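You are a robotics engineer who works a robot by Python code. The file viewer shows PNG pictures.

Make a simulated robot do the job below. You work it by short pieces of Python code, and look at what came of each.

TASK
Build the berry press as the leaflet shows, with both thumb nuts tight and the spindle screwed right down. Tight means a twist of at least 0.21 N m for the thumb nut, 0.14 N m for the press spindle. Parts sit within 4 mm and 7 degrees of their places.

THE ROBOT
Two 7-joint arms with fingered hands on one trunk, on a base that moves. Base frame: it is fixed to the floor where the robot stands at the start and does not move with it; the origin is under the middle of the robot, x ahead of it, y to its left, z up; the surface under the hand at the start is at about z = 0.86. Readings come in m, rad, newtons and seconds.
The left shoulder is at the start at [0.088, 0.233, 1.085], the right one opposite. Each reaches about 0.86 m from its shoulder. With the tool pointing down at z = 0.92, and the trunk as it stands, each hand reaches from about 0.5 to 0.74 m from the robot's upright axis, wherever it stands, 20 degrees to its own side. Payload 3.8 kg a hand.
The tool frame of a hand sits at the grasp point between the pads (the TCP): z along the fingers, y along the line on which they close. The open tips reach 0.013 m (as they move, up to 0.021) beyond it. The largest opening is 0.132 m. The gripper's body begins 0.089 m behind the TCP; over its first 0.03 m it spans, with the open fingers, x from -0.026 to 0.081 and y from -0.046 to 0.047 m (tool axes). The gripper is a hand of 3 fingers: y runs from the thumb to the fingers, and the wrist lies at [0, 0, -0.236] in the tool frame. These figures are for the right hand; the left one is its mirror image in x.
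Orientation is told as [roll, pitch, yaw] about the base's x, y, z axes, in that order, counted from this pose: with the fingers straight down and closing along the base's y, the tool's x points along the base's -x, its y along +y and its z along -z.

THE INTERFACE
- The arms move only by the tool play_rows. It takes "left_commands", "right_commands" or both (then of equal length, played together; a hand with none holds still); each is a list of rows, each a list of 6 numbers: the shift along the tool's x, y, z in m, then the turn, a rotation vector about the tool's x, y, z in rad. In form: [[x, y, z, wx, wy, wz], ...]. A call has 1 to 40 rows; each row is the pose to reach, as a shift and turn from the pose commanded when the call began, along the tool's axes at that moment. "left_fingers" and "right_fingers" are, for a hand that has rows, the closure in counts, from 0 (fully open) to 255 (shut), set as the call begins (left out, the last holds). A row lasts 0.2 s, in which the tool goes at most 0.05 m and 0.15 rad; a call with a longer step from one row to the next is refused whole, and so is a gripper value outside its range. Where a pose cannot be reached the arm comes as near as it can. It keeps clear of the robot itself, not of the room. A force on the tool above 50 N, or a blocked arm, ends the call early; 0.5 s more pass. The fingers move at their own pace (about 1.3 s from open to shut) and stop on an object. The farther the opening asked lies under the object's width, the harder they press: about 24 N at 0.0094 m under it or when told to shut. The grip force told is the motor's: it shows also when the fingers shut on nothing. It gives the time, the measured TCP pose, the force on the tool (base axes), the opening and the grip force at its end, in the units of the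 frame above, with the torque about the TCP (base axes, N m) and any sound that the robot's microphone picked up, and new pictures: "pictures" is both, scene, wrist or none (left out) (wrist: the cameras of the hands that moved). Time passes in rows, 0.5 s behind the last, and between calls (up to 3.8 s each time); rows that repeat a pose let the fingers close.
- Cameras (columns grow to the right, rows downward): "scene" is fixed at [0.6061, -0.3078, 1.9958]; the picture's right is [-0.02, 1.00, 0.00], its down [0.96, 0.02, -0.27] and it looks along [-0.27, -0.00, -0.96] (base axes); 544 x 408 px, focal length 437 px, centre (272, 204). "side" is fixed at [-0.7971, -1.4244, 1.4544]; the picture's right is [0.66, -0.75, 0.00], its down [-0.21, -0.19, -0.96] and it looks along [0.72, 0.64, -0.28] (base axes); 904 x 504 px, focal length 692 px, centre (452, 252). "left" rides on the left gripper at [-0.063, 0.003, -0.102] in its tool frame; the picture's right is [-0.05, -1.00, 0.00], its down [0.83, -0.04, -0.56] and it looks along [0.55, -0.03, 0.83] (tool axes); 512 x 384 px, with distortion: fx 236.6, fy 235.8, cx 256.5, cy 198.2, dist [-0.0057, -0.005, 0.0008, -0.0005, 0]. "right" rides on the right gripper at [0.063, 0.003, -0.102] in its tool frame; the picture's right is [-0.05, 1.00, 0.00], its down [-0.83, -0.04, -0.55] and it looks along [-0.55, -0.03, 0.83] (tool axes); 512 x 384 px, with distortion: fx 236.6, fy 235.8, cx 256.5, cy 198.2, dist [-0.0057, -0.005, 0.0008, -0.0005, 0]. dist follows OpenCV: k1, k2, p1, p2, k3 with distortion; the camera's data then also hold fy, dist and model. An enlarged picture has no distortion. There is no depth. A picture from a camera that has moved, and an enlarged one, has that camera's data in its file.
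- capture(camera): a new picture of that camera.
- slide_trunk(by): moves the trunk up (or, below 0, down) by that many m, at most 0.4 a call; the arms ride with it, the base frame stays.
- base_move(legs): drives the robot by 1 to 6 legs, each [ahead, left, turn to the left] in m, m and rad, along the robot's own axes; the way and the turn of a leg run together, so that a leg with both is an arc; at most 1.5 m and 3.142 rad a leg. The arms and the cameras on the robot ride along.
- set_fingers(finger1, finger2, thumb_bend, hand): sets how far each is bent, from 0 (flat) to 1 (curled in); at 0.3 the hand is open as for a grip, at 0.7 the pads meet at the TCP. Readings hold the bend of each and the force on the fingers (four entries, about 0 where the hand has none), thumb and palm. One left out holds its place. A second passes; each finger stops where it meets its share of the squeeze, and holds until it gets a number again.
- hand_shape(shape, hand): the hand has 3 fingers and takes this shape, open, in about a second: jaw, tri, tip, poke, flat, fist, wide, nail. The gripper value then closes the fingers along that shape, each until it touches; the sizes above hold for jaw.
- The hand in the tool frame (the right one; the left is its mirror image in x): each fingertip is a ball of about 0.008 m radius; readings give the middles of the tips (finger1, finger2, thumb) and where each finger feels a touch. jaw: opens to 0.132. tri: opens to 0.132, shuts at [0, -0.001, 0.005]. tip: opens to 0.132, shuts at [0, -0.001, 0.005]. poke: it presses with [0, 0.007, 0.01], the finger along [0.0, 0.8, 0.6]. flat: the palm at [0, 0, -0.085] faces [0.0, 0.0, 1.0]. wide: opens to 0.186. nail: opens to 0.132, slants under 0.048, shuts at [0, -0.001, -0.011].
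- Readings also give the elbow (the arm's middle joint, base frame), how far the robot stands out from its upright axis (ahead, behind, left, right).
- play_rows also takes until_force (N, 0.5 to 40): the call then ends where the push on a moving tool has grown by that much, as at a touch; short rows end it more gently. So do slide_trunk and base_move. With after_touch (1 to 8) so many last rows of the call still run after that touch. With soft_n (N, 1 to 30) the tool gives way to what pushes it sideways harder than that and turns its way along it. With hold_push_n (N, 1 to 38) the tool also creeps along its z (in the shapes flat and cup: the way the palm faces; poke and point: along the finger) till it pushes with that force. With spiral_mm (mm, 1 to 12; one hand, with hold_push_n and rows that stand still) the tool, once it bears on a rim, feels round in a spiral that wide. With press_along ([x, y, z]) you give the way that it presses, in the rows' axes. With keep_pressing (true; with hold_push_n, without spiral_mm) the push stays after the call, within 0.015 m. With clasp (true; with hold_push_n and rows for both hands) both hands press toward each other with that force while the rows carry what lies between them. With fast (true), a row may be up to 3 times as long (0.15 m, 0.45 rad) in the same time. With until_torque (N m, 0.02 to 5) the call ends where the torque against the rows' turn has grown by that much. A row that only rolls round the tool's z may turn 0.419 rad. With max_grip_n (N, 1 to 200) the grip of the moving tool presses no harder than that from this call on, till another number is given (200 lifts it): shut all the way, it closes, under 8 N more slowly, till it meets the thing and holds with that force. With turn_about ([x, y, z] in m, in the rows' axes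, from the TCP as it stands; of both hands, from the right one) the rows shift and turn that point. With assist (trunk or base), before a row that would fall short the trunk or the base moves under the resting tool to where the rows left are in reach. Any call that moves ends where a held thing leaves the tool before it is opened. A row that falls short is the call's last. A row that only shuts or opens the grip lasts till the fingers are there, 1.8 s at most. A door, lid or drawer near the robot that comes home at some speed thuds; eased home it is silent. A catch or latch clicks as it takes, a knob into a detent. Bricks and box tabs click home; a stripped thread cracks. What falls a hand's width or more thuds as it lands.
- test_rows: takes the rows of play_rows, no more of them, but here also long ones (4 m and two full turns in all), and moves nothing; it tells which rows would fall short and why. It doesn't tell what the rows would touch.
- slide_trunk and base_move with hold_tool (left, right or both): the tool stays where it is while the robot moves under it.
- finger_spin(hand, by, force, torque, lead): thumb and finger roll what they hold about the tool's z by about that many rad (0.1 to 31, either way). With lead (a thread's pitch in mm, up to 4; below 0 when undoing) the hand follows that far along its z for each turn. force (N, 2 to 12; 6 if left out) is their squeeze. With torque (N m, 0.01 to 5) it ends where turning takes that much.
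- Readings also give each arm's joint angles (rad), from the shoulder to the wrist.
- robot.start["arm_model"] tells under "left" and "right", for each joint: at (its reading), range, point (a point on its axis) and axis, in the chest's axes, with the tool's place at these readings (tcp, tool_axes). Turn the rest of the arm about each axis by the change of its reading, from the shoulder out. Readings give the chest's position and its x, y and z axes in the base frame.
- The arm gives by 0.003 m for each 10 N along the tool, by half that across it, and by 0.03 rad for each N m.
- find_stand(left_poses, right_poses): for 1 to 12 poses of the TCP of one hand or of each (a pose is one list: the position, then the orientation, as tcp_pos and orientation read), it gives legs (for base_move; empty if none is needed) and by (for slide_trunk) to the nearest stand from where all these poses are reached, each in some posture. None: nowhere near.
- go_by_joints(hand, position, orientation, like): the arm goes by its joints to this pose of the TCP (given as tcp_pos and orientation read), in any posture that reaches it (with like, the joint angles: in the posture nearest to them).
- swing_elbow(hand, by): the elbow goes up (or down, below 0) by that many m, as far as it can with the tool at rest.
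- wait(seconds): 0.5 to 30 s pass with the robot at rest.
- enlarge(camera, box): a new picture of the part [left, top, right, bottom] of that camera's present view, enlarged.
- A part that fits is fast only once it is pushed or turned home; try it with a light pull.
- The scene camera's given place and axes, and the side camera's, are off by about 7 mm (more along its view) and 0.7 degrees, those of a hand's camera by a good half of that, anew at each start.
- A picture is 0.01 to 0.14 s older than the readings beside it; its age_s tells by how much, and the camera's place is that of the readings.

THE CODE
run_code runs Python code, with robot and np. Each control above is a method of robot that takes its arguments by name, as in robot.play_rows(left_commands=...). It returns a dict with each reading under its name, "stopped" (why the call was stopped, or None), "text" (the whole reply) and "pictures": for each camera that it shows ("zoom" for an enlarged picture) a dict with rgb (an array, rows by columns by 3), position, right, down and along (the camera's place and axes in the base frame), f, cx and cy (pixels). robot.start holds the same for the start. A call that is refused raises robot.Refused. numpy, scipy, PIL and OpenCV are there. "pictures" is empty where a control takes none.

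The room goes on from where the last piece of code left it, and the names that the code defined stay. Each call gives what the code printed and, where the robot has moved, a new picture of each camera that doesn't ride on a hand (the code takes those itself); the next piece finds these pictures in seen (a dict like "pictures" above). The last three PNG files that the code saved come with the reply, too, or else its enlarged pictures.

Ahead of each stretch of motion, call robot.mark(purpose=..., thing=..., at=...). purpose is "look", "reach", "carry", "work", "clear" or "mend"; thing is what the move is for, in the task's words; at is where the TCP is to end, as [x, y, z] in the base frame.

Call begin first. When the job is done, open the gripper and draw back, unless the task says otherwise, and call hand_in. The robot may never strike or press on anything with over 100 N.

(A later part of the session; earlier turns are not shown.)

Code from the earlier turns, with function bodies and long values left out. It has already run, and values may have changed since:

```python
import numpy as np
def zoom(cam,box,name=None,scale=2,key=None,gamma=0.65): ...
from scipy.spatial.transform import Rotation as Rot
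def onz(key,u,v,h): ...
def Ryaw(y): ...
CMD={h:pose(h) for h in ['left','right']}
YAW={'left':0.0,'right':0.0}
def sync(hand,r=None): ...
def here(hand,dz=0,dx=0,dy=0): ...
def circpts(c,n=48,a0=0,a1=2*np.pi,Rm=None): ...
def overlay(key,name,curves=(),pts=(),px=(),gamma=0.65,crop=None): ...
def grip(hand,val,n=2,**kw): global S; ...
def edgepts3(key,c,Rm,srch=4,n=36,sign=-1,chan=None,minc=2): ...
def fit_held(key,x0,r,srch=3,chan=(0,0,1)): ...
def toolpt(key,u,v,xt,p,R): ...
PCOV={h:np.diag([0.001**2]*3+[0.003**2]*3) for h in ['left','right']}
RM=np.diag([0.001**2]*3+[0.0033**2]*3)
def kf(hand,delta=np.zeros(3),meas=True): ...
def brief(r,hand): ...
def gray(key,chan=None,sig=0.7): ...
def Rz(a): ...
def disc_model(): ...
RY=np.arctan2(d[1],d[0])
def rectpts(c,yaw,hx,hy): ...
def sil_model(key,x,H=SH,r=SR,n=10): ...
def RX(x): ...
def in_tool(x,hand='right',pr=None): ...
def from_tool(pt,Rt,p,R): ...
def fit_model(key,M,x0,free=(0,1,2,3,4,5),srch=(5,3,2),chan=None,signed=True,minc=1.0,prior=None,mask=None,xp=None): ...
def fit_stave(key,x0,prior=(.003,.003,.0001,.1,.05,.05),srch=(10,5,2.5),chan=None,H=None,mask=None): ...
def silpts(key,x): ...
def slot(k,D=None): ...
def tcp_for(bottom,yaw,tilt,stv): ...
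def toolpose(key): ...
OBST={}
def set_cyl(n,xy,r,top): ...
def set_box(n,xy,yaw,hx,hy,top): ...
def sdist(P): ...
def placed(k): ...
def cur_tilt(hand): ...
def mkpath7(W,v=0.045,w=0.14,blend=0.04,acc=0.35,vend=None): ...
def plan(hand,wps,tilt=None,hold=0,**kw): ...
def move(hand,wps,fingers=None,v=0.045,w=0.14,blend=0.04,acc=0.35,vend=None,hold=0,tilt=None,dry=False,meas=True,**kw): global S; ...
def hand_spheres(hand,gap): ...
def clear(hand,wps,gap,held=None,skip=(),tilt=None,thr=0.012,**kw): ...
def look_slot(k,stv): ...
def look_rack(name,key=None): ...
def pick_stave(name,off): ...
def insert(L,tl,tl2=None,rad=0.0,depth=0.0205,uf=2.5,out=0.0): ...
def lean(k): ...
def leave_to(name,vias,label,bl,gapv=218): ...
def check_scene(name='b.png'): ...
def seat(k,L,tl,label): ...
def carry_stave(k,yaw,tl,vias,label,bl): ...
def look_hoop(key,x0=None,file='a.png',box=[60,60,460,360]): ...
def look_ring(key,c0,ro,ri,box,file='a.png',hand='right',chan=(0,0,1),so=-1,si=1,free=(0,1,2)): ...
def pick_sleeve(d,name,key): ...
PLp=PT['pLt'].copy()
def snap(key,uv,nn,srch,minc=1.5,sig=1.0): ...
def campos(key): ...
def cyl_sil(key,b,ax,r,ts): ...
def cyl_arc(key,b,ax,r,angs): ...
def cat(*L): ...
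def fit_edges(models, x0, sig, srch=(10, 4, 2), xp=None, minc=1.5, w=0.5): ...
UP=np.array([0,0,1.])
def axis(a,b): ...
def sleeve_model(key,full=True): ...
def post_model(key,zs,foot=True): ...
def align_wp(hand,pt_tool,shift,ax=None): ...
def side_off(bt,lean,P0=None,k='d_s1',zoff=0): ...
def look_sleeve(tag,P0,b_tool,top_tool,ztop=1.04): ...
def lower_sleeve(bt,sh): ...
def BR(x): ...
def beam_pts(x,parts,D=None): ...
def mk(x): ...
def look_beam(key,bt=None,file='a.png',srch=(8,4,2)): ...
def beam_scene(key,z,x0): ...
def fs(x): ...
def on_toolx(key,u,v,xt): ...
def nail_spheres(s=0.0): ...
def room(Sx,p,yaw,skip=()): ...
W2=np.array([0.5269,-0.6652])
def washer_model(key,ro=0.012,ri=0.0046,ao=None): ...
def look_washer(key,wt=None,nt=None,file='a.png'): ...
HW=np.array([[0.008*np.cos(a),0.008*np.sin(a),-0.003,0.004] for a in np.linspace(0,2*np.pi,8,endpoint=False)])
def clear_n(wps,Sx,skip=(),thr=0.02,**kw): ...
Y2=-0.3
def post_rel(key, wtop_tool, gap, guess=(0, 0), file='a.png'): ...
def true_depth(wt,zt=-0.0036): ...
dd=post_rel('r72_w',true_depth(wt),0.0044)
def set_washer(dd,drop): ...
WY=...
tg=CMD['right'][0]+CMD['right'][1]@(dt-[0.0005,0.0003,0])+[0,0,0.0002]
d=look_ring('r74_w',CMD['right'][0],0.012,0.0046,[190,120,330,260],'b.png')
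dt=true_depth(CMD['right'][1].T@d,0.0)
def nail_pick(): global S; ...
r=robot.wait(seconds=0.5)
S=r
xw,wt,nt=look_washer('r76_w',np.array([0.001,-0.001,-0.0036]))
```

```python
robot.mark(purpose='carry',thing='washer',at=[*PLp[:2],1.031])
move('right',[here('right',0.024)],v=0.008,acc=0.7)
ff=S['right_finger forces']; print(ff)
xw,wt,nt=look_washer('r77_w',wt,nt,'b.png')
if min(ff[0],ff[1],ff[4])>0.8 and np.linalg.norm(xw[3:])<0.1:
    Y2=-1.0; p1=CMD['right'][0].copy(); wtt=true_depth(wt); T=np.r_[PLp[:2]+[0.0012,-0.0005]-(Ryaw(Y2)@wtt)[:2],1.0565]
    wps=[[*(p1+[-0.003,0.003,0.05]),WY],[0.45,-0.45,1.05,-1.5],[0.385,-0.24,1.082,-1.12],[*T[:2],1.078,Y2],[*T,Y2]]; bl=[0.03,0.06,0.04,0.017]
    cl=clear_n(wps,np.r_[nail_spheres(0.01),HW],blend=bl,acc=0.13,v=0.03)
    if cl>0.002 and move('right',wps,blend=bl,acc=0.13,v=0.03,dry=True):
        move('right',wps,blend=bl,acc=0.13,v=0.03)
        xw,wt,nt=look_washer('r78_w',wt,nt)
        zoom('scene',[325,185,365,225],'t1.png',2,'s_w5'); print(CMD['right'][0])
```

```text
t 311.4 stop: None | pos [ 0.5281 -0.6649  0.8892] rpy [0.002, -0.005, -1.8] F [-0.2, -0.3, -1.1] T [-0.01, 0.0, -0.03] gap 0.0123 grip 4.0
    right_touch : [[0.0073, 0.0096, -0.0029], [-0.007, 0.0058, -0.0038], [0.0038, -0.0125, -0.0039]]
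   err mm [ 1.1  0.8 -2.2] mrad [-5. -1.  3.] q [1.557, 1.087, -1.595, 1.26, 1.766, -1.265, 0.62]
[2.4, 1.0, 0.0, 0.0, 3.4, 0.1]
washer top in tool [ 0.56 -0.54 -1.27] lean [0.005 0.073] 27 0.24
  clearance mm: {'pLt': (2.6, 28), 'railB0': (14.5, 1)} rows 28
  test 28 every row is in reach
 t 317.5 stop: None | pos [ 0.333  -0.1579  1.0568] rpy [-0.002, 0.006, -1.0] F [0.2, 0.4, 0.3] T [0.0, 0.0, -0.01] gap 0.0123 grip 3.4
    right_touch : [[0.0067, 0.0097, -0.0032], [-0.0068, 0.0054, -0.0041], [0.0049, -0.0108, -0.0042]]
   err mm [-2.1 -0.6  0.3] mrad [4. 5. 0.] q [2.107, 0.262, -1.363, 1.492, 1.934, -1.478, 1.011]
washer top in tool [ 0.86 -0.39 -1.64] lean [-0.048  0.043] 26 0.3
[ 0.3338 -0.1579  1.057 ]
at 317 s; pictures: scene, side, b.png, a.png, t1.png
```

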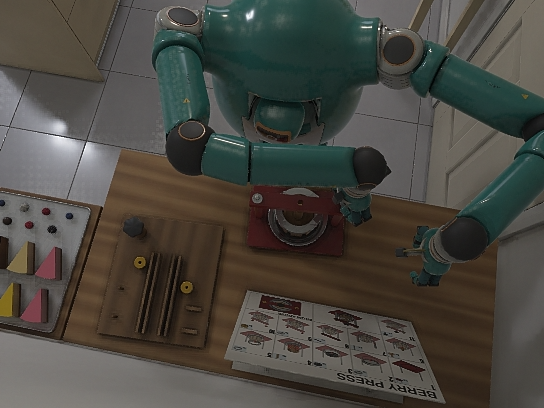

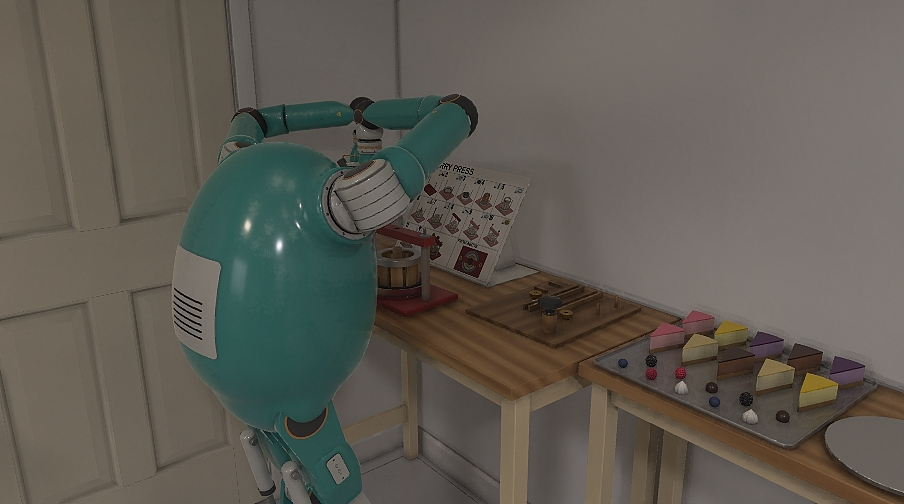

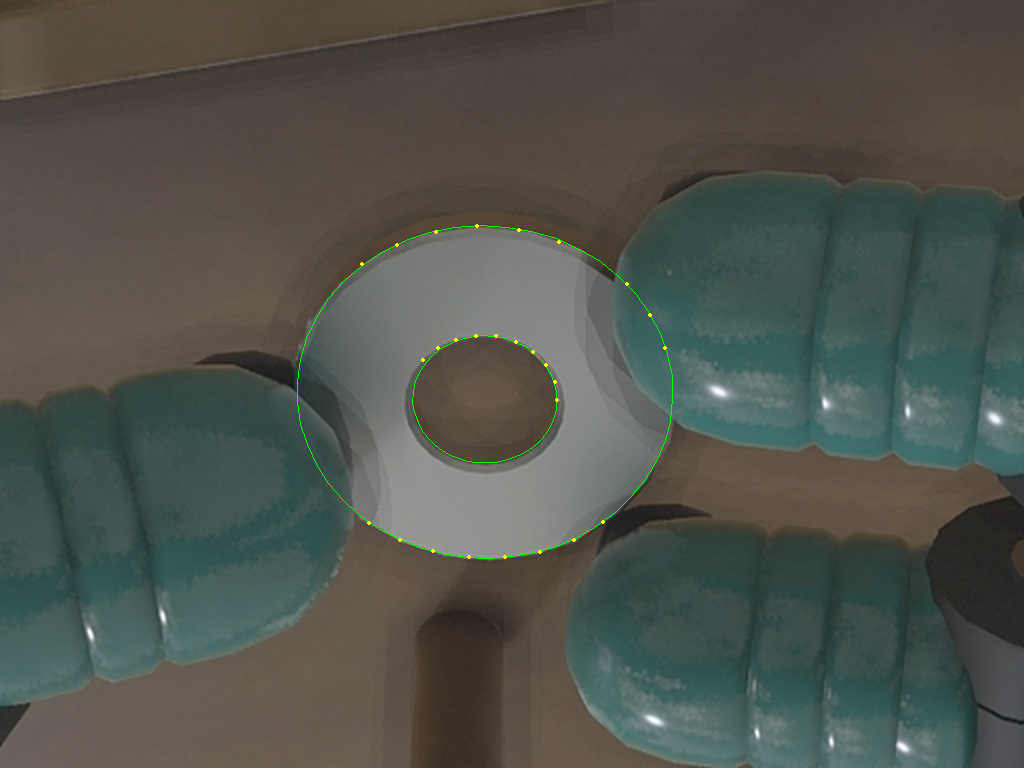

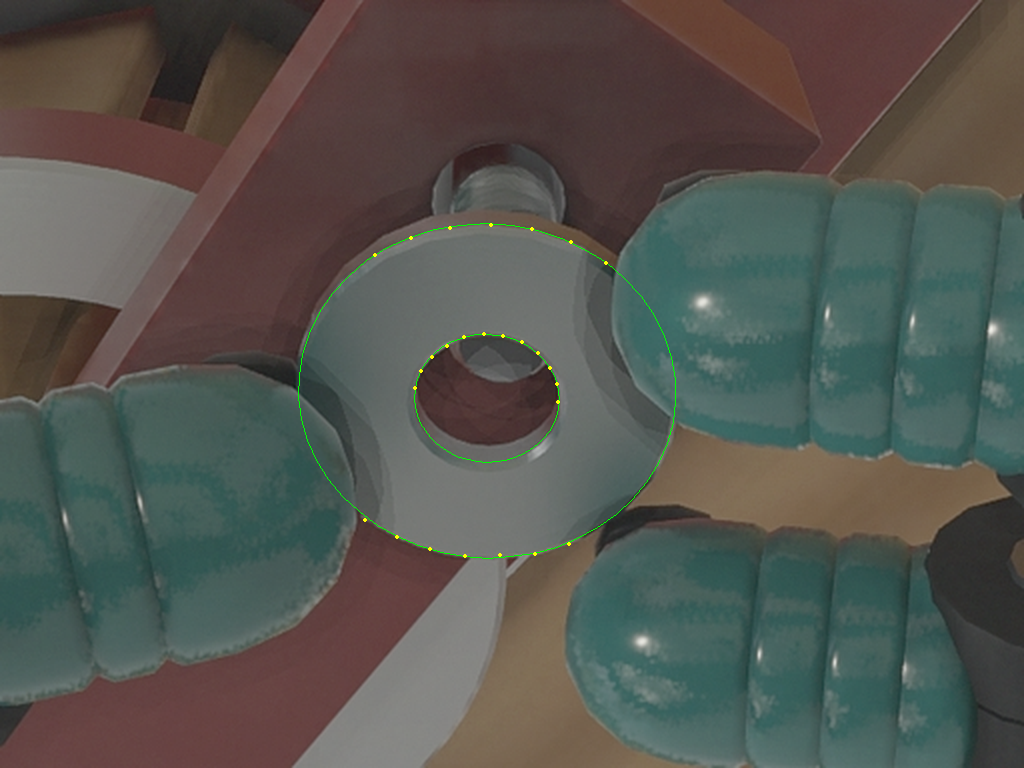

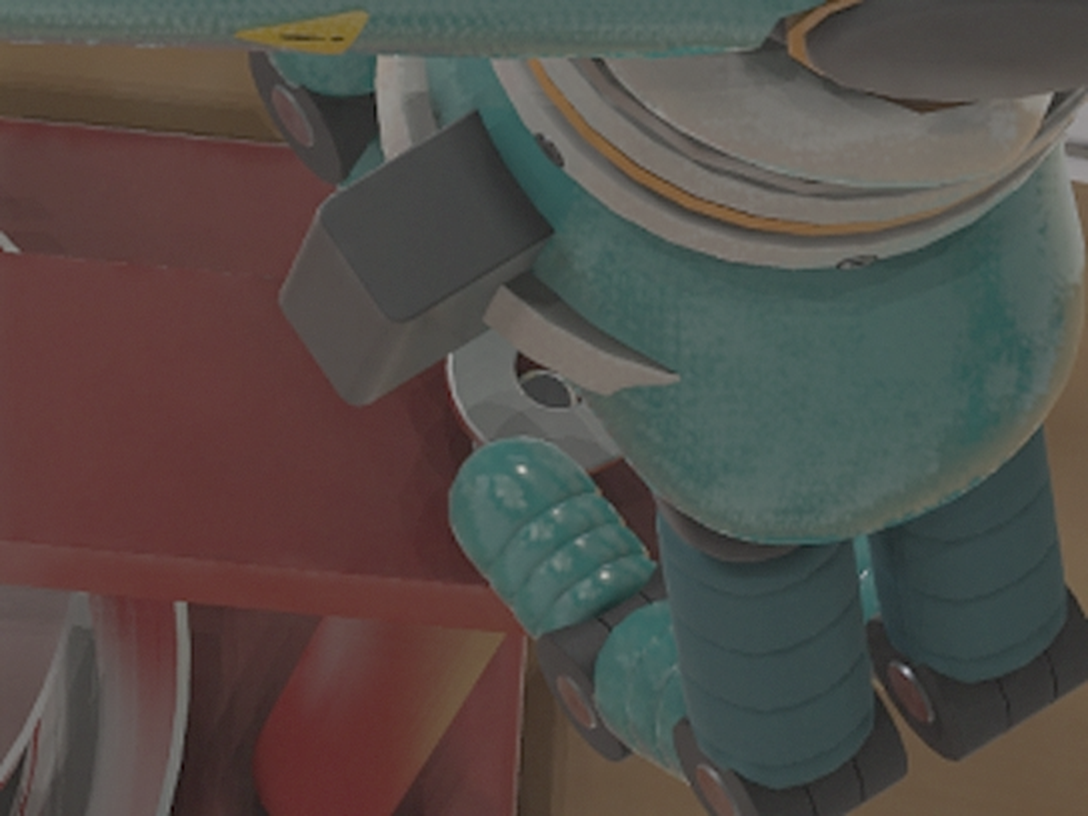

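```python
wtt=true_depth(wt,-0.003); gap=CMD['right'][0][2]+0.003-1.0518
p,R=toolpose('r78_w'); g=onz('r78_w',500,346,(p+R@wtt)[2]-gap)-(p+R@wtt); print('guess',g*1000)
dd=post_rel('r78_w',wtt,gap,g[:2],'b.png')
a=onz('s_w5',545,390,1.0518); b=onz('s_w5',556,368,1.0518+gap); print('scene',(a-b)*1000)
dd=dd*0.7+(a-b)[:2]*0.3
t=cur_tilt('right')
move('right',[[*(CMD['right'][0]+[dd[0],dd[1],-0.0036]),Y2,*t]],v=0.002,acc=0.7,meas=False)
xw,wt,nt=look_washer('r79_w',wt,nt)
dd=post_rel('r79_w',true_depth(wt,-0.003),gap-0.0036)
zoom('scene',[325,185,365,225],'t1.png',2,'s_w6')
```

```text
guess [ 1.0851 -0.324  -8.2492]
post - washer mm [ 1.12 -0.09] 10 0.29
scene [ 0.1989  0.0847 -8.2492]
 t 318.3 stop: None | pos [ 0.3337 -0.158   1.0532] rpy [-0.005, 0.007, -1.001] F [-0.4, -0.3, -0.1] T [-0.03, 0.01, 0.0] gap 0.0123 grip 3.7
    right_touch : [[0.0069, 0.0098, -0.0032], [-0.0065, 0.0063, -0.0047], [0.0037, -0.0123, -0.0043]]
   err mm [-1.  -0.1 -0.2] mrad [ 2.  7. -3.] q [2.1, 0.258, -1.367, 1.494, 1.927, -1.473, 1.011]
washer top in tool [ 0.44 -0.45 -0.93] lean [-0.042  0.065] 28 0.26
post - washer mm [0.1  0.16] 10 0.12
at 318 s; pictures: scene, side, b.png, a.png, t1.png
```

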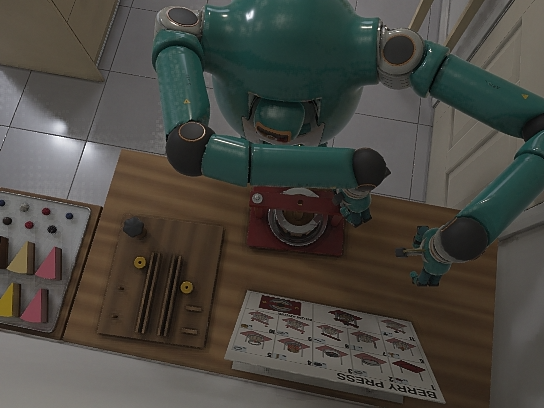

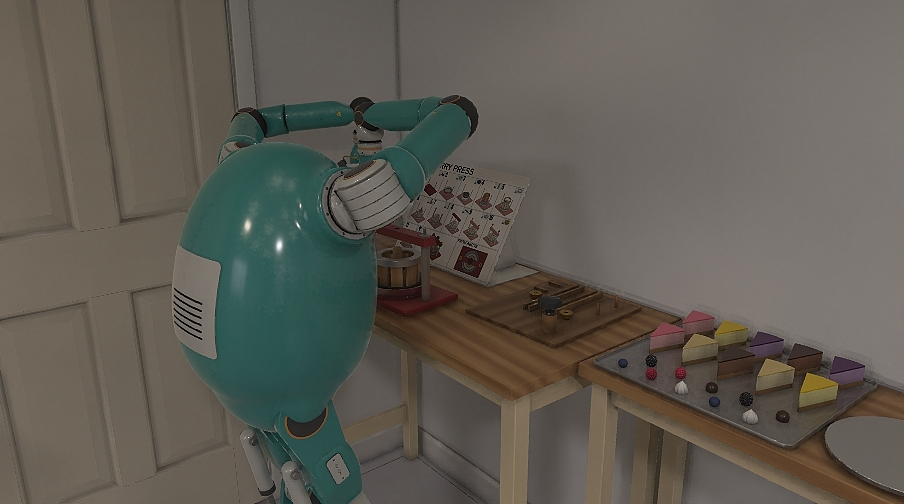

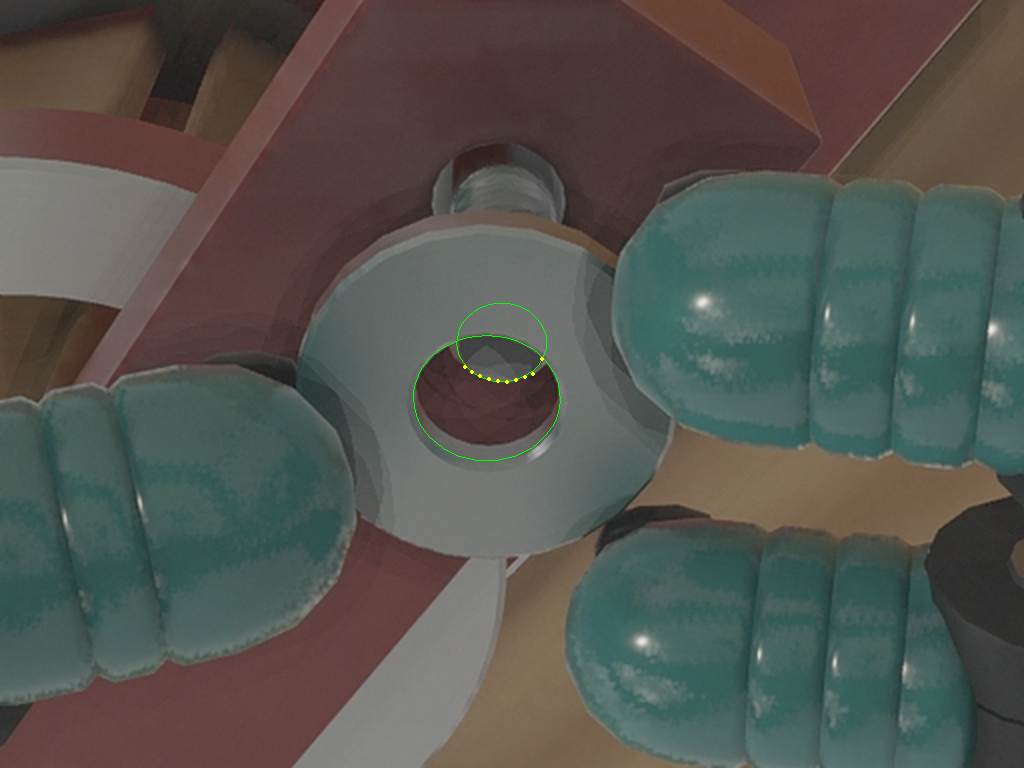

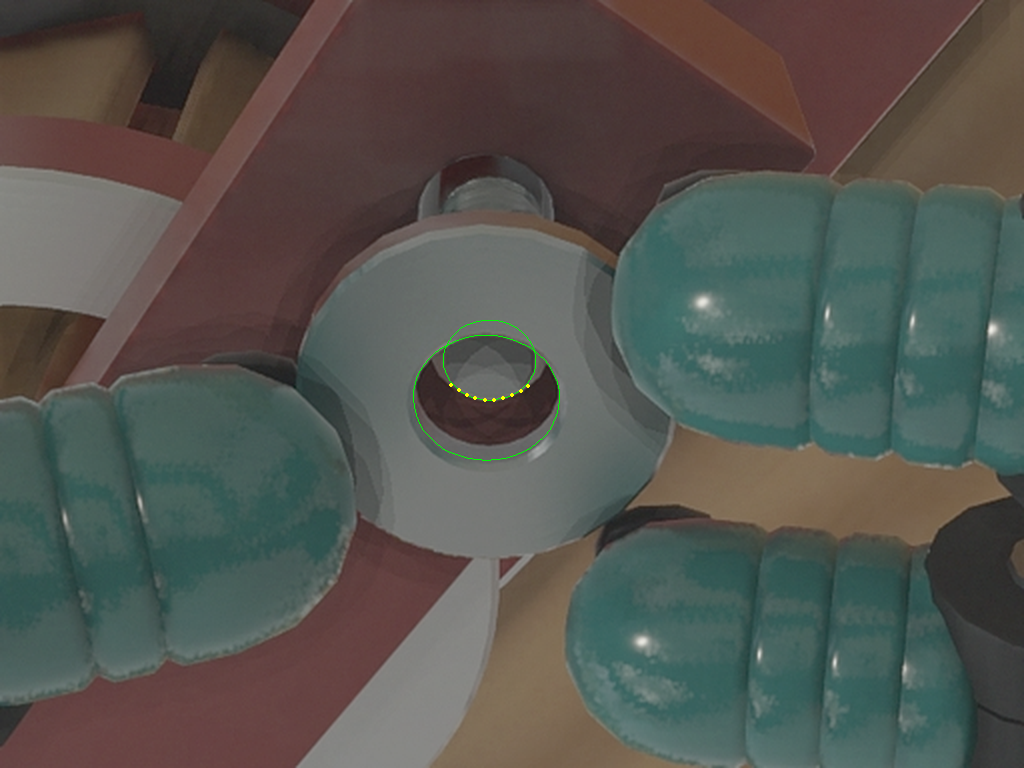

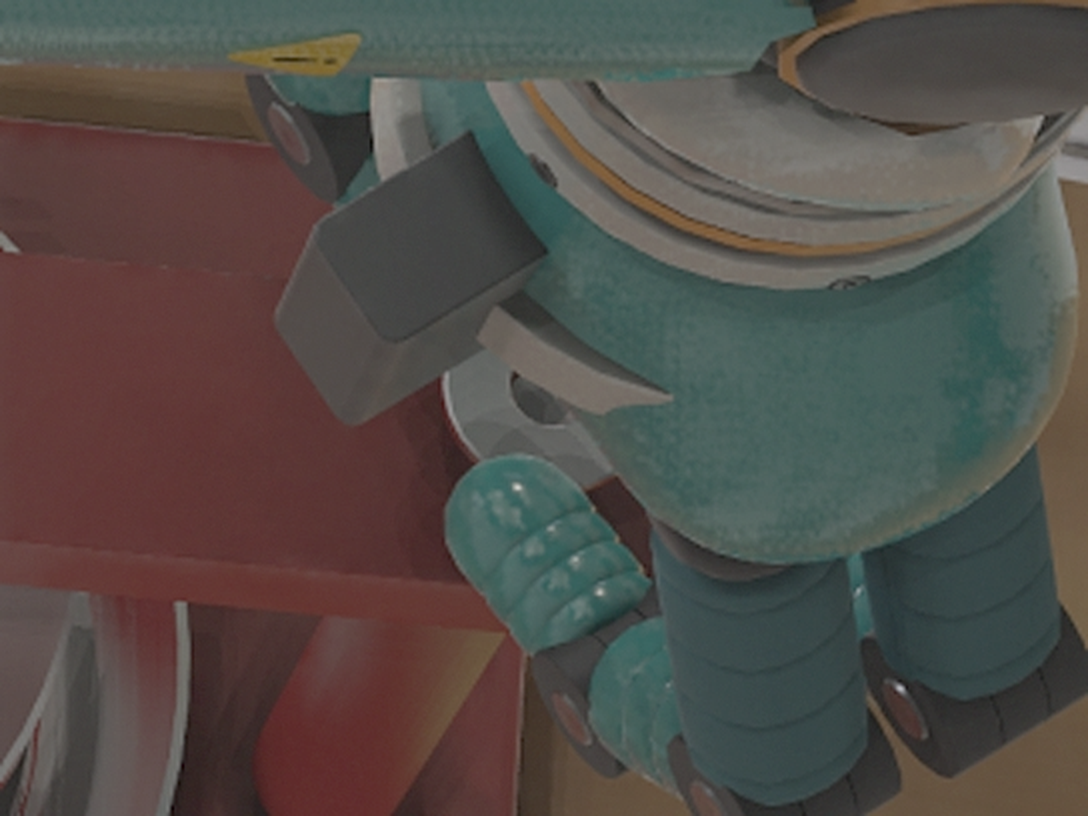

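```python
ok=set_washer(dd*0.3,0.0208)
zoom('right',[176,110,336,260],'a.png',2,'r80_w')
N1=np.array([0.5090,-0.5349]); N2=np.array([0.4480,-0.6594])
TS=np.r_[hand_spheres('right',0.041),hand_spheres('right',0.026)]
for nm,P in(('n1',N1),('n2',N2)):
    print(nm)
    for yaw in np.arange(-2.6,2.0,0.1):
        d_,n=room(TS,[*P,0.8835],yaw,(nm,))
        if d_>0.001: print(round(yaw,2),round(d_*1000,1),n,end=' | ')
    print()
```

```text
t 320.2 stop: None | pos [ 0.3337 -0.1569  1.0317] rpy [-0.003, 0.005, -1.0] F [0.6, -0.6, -0.5] T [0.0, 0.04, 0.0] gap 0.0123 grip 3.7
    right_touch : [[0.0068, 0.0096, -0.003], [-0.0072, 0.0068, -0.0038], [0.0038, -0.0114, -0.0042]]
   err mm [-1.   1.  -0.9] mrad [ 2.  4. -2.] q [2.084, 0.248, -1.407, 1.504, 1.911, -1.429, 1.014]
down 0.02079999999999993
 t 321.6 stop: None | pos [ 0.3337 -0.1569  1.0319] rpy [-0.003, 0.005, -1.0] F [0.06, 0.09, -0.17] T [0.04, -0.01, -0.02] gap 0.0331 grip 0.0
   tips [[0.0119, 0.0249, -0.0112], [-0.012, 0.0248, -0.0102], [-0.0002, -0.0271, -0.0109]] ff [0.1, 0.1, 0.0, 0.0, 0.0, 0.1] bend [0.64, 0.64, 0.46]
n1
-1.9 2.2 railA1 | -1.8 5.0 railA1 | -1.7 7.0 k1 | -1.6 8.2 k1 | -1.5 9.6 k1 | -1.4 7.9 k1 | -1.3 6.3 k1 | -1.2 5.6 k1 | -1.1 3.8 railA1 | -1.0 1.6 railA1 | 0.8 2.3 railA1 | 0.9 4.6 railA1 | 1.0 7.1 railA1 | 1.1 9.7 railA1 | 1.2 12.5 railA1 | 1.3 11.6 k1 | 1.4 9.7 railA1 | 1.5 7.0 railA1 | 1.6 4.1 railA1 | 1.7 1.4 railA1 | 
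n2
-2.2 1.9 railB0 | -2.1 4.4 railB0 | -2.0 6.9 knob | -1.9 3.0 knob |
at 322 s; pictures: scene, side, a.png
```

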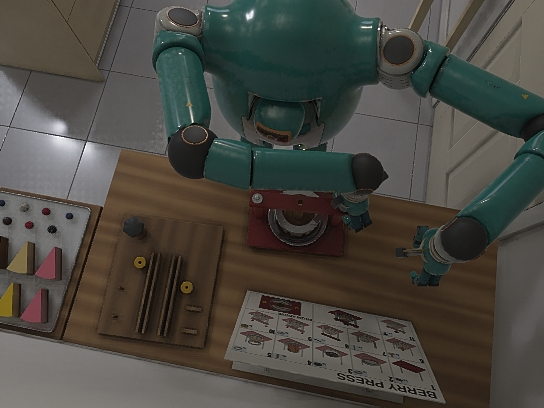

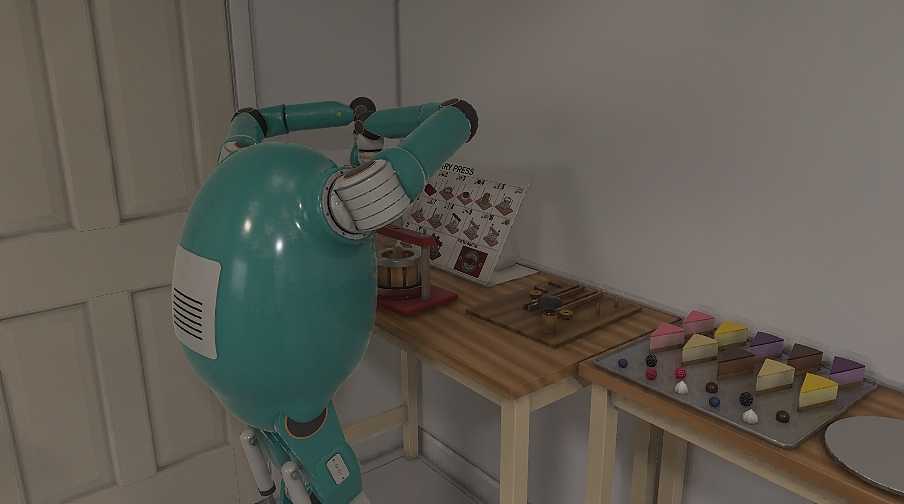

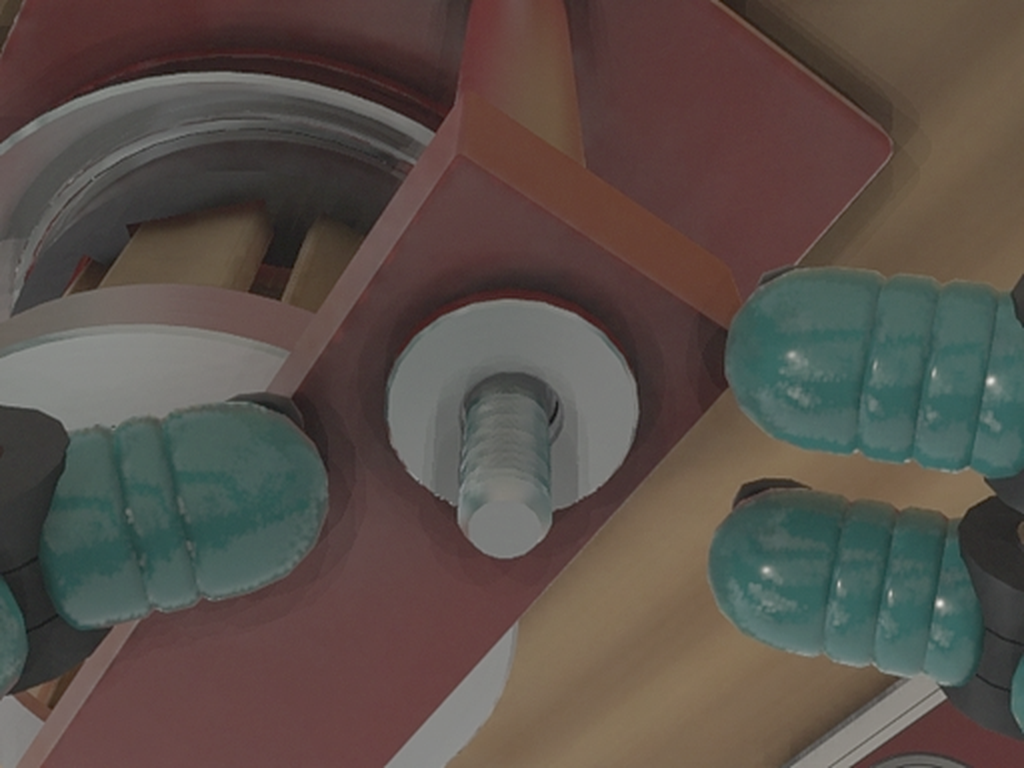

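```python
p1=CMD['right'][0].copy(); NY=-1.5
wps=[[*(p1+[0,0,0.04]),Y2],[0.43,-0.33,1.065,-1.25],[0.497,-0.50,1.0,-1.48],[*N1,0.955,NY]]; bl=[0.015,0.06,0.04]
cl=clear_n(wps,nail_spheres(0),blend=bl,acc=0.25,skip=('beam',),thr=0.04)
if cl>0.002 and move('right',wps,blend=bl,acc=0.25,dry=True):
    robot.mark(purpose='reach',thing='thumb nut',at=[*N1,0.8835])
    move('right',wps,blend=bl,acc=0.25)
    r=robot.hand_shape(shape='tip',hand='right'); S=r
    move('right',[[*N1,0.905,NY]],v=0.012,acc=0.3,fingers=172); print(S['right_fingertips'])
    d=look_ring('r81_n',[*N1,0.8835],0.0148,0.0045,[190,110,330,250],'a.png',chan=(1,1,-1)); print(CMD['right'][1].T@d*1000)
    zoom('scene',[245,165,365,255],'t1.png',2,'s_w7'); zoom('side',[515,270,560,310],'c.png',2,'d_n6')
```

```text
clearance mm: {'pLt': (14.1, 1), 'slL': (26.9, 1)} rows 14
  test 14 every row is in reach
 t 324.9 stop: None | pos [ 0.5087 -0.5347  0.9537] rpy [-0.003, -0.002, -1.499] F [-0.8, 0.6, -0.3] T [-0.06, 0.03, 0.0] gap 0.0331 grip 0.1
   err mm [-0.3  0.2 -1.3] mrad [-2.  3.  1.] q [1.707, 0.997, -1.538, 1.489, 1.763, -1.379, 0.674]
 t 327.7 stop: None | pos [ 0.5093 -0.5347  0.9051] rpy [-0.003, -0.002, -1.499] F [-0.8, -0.7, 0.1] T [0.01, -0.04, -0.02] gap 0.0464 grip 0.1
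   err mm [0.3 0.2 0.1] mrad [-2.  3.  1.] q [1.637, 0.96, -1.576, 1.471, 1.716, -1.293, 0.675]
[[0.0114, 0.0287, 0.0045], [-0.0119, 0.028, 0.0042], [-0.0002, -0.0334, 0.0041]]
outer [ 0.5091 -0.5363  0.8824  0.0148] 36 0.105 inner [ 0.5091 -0.5365  0.8824  0.0046] 24 0.057 rel mm [  0.43  -1.04 -23.71]
[-1.063   0.3687 23.7078]
at 328 s; pictures: scene, side, a.png, t1.png, c.png
```

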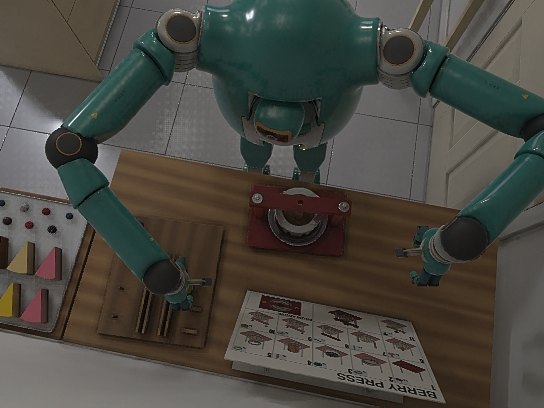

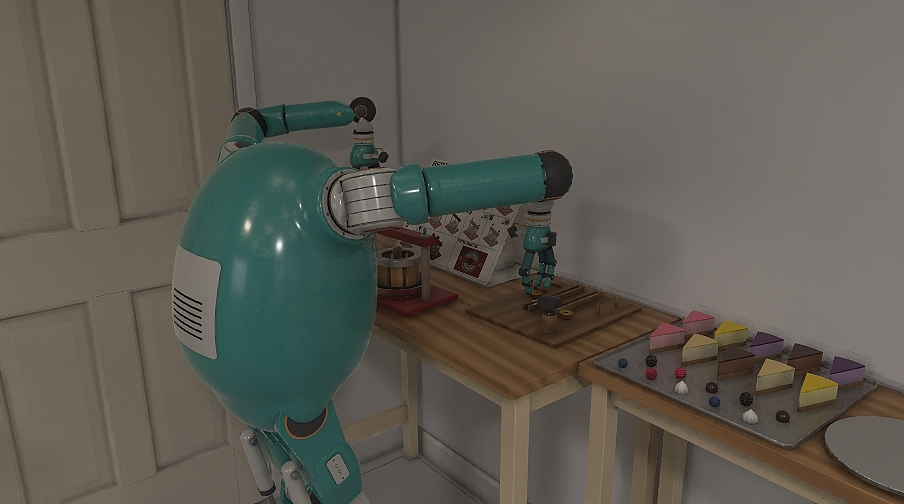

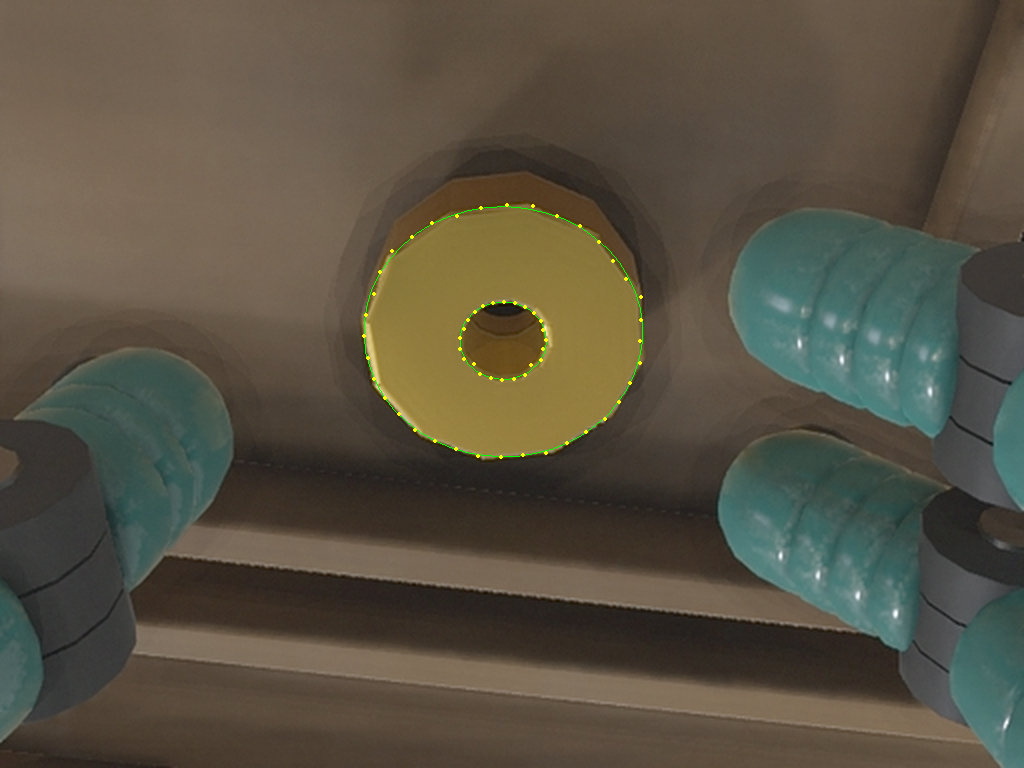

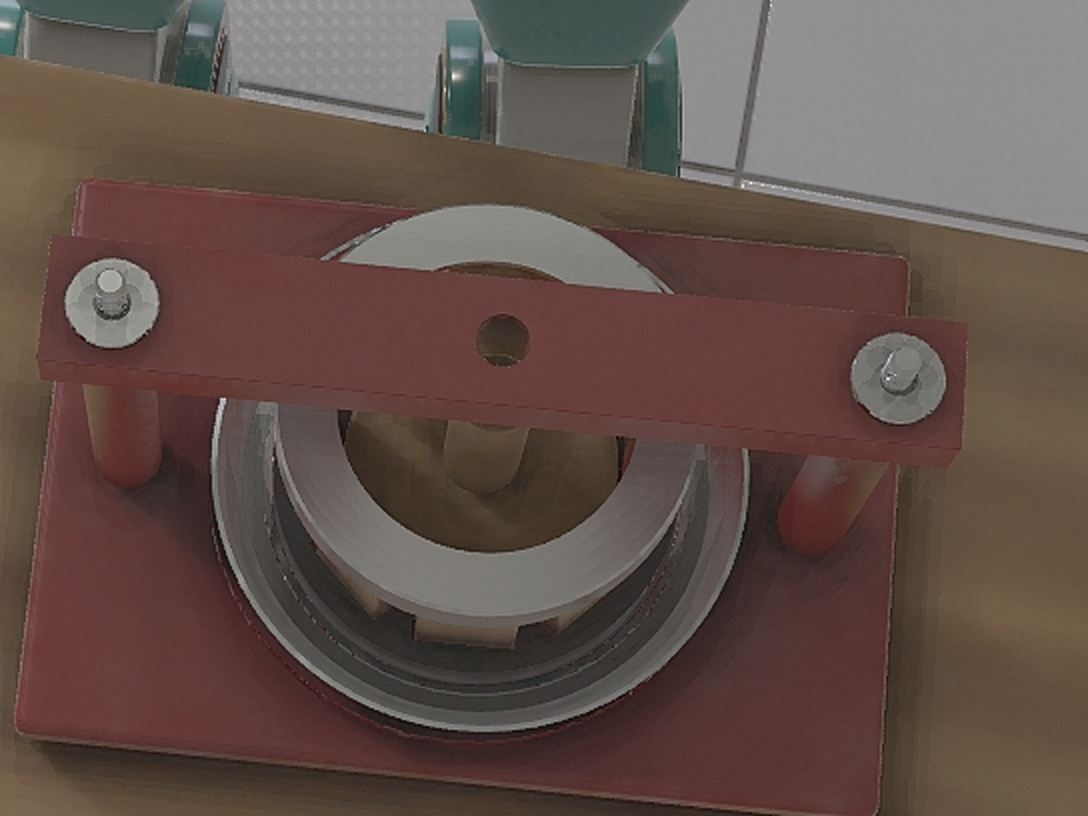

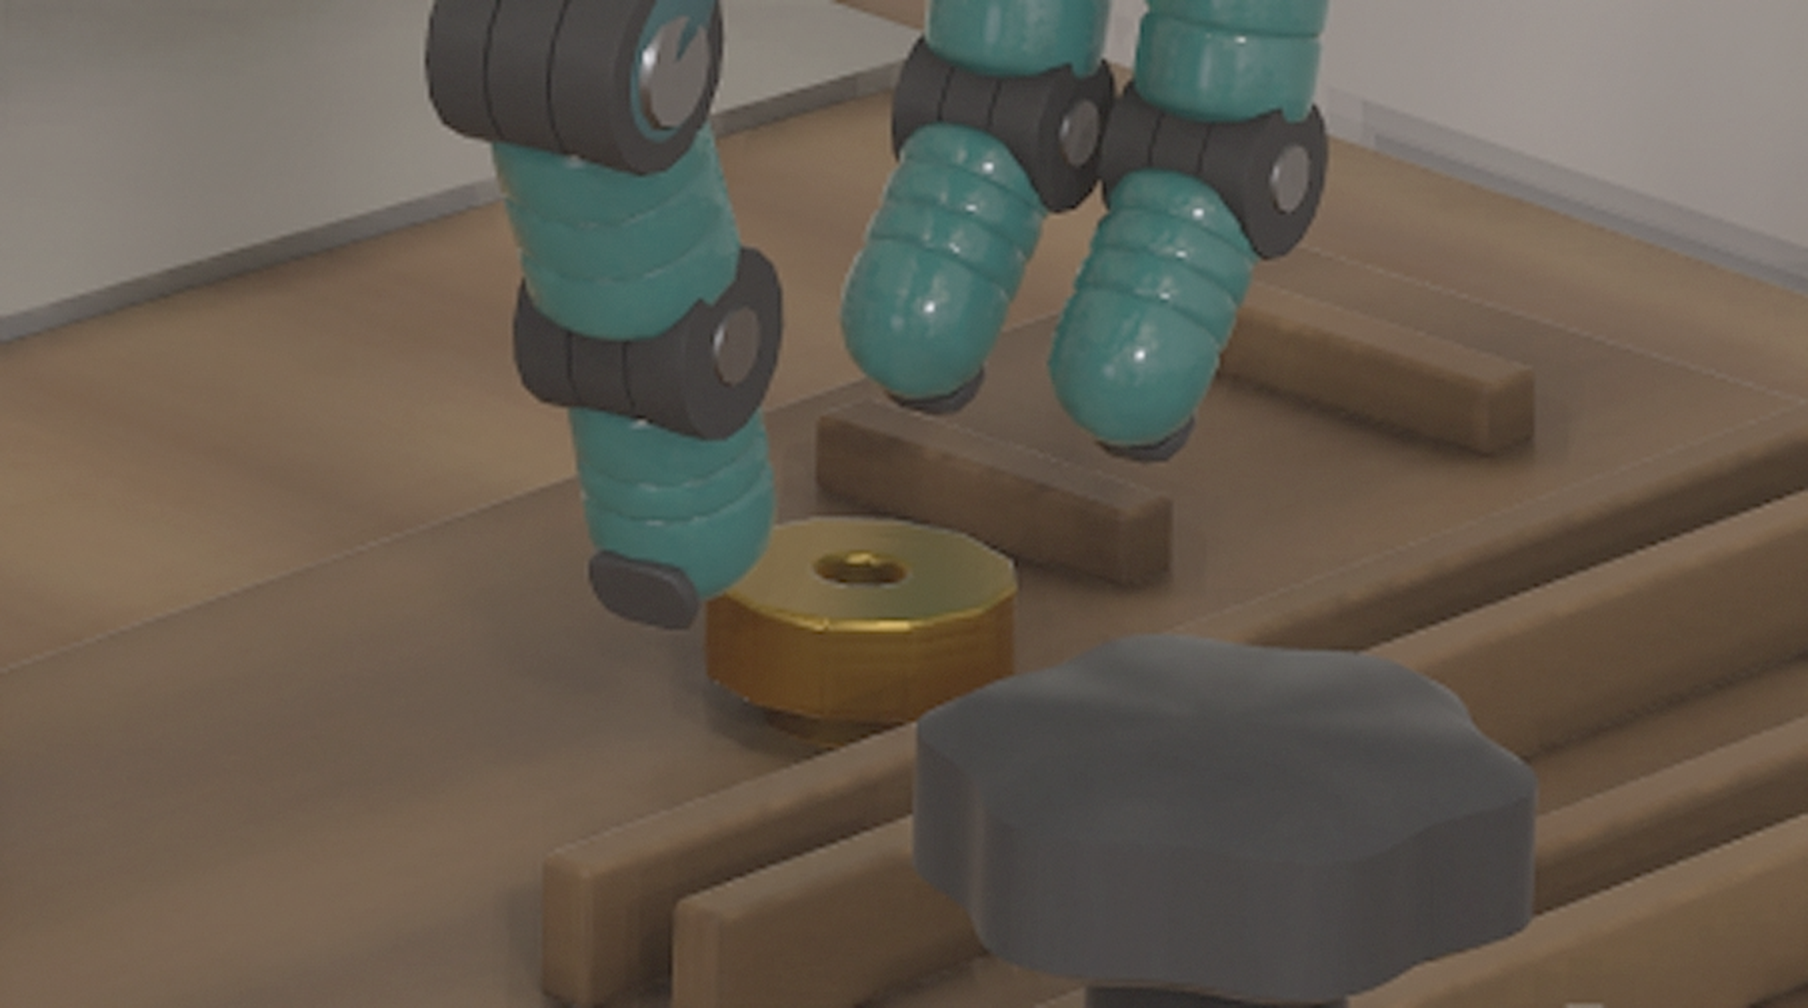

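```python
def nut_model(key,ro=0.01465,ri=0.0046):
    def f(x):
        ax=axis(x[3],x[4]); b=np.array(x[:3])
        a=np.r_[np.linspace(-1.2,0.6,14),np.linspace(2.4,3.9,12)]
        return cat(cyl_arc(key,b,ax,ro,a),cyl_arc(key,b,ax,ri,np.linspace(-1.5,1.5,10)))
    return f
def look_nut(key,wt=None,nt=None,file='a.png'):
    zoom('right',[195,130,325,240],file,2,key); p,R=toolpose(key)
    wt=np.array([0,0.0005,0.0]) if wt is None else wt; n=UP if nt is None else R@nt
    x,E,e=fit_edges({key:nut_model(key)},[*(p+R@wt),n[0]/n[2],n[1]/n[2]],[.003,.003,.002,.03,.03],srch=(12,5,2.5))
    wt=R.T@(x[:3]-p); nt=R.T@axis(x[3],x[4]); print('nut top in tool',(wt*1000).round(2),'lean',x[3:].round(3),len(e),np.median(np.abs(e)).round(2))
    Rm=Rot.from_rotvec(np.cross(UP,axis(x[3],x[4]))).as_matrix()
    overlay(key,file,[circpts([*x[:3],0.01465],Rm=Rm),circpts([*x[:3],0.0046],Rm=Rm)],px=E[key]); return x,wt,nt
dt=true_depth(CMD['right'][1].T@d,0.0225)
tg=CMD['right'][0]+CMD['right'][1]@(dt-[0,0.0005,0])
move('right',[[*tg,NY]],v=0.008,meas=False)
xn,wt,nt=look_nut('r82_n',file='b.png')
if np.linalg.norm(true_depth(wt,0)[:2])<0.002:
    r=grip('right',255,3,max_grip_n=9); OBST.pop('n1',None)
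    xn,wt,nt=look_nut('r83_n',wt,nt)
    zoom('side',[515,275,560,315],'c.png',2,'d_n7')
```

```text
t 329.0 stop: None | pos [ 0.5094 -0.536   0.8833] rpy [0.0, -0.003, -1.502] F [0.4, -0.7, 2.9] T [-0.01, -0.09, 0.0] gap 0.043 grip 0.1
    right_touch : [[0.0117, 0.0278, 0.0143], [-0.011, 0.0281, 0.0136], None]
   err mm [ 0.4 -0.7  0.8] mrad [-3. -0. -2.] q [1.6, 0.941, -1.581, 1.456, 1.689, -1.26, 0.677]
nut top in tool [ 0.3  -0.1   0.62] lean [-0.01  -0.008] 29 0.69
 t 330.1 stop: None | pos [ 0.5105 -0.5346  0.8844] rpy [0.0, -0.003, -1.502] F [-0.85, -0.2, 5.47] T [0.02, 0.02, -0.03] gap 0.0225 grip 0.1
    right_touch : [[0.011, 0.0157, 0.0116], [-0.0106, 0.0181, 0.015], [0.0007, -0.0216, 0.0121]]
   tips [[0.0131, 0.0189, 0.0058], [-0.0123, 0.0189, 0.0057], [-0.0002, -0.0212, 0.0048]] ff [2.9, 1.7, 0.0, 0.0, 3.6, 0.1] bend [0.63, 0.63, 0.63]
nut top in tool [-0.92  0.33  2.64] lean [-0.014  0.021] 30 0.62
at 330 s; pictures: scene, side, b.png, a.png, c.png
```

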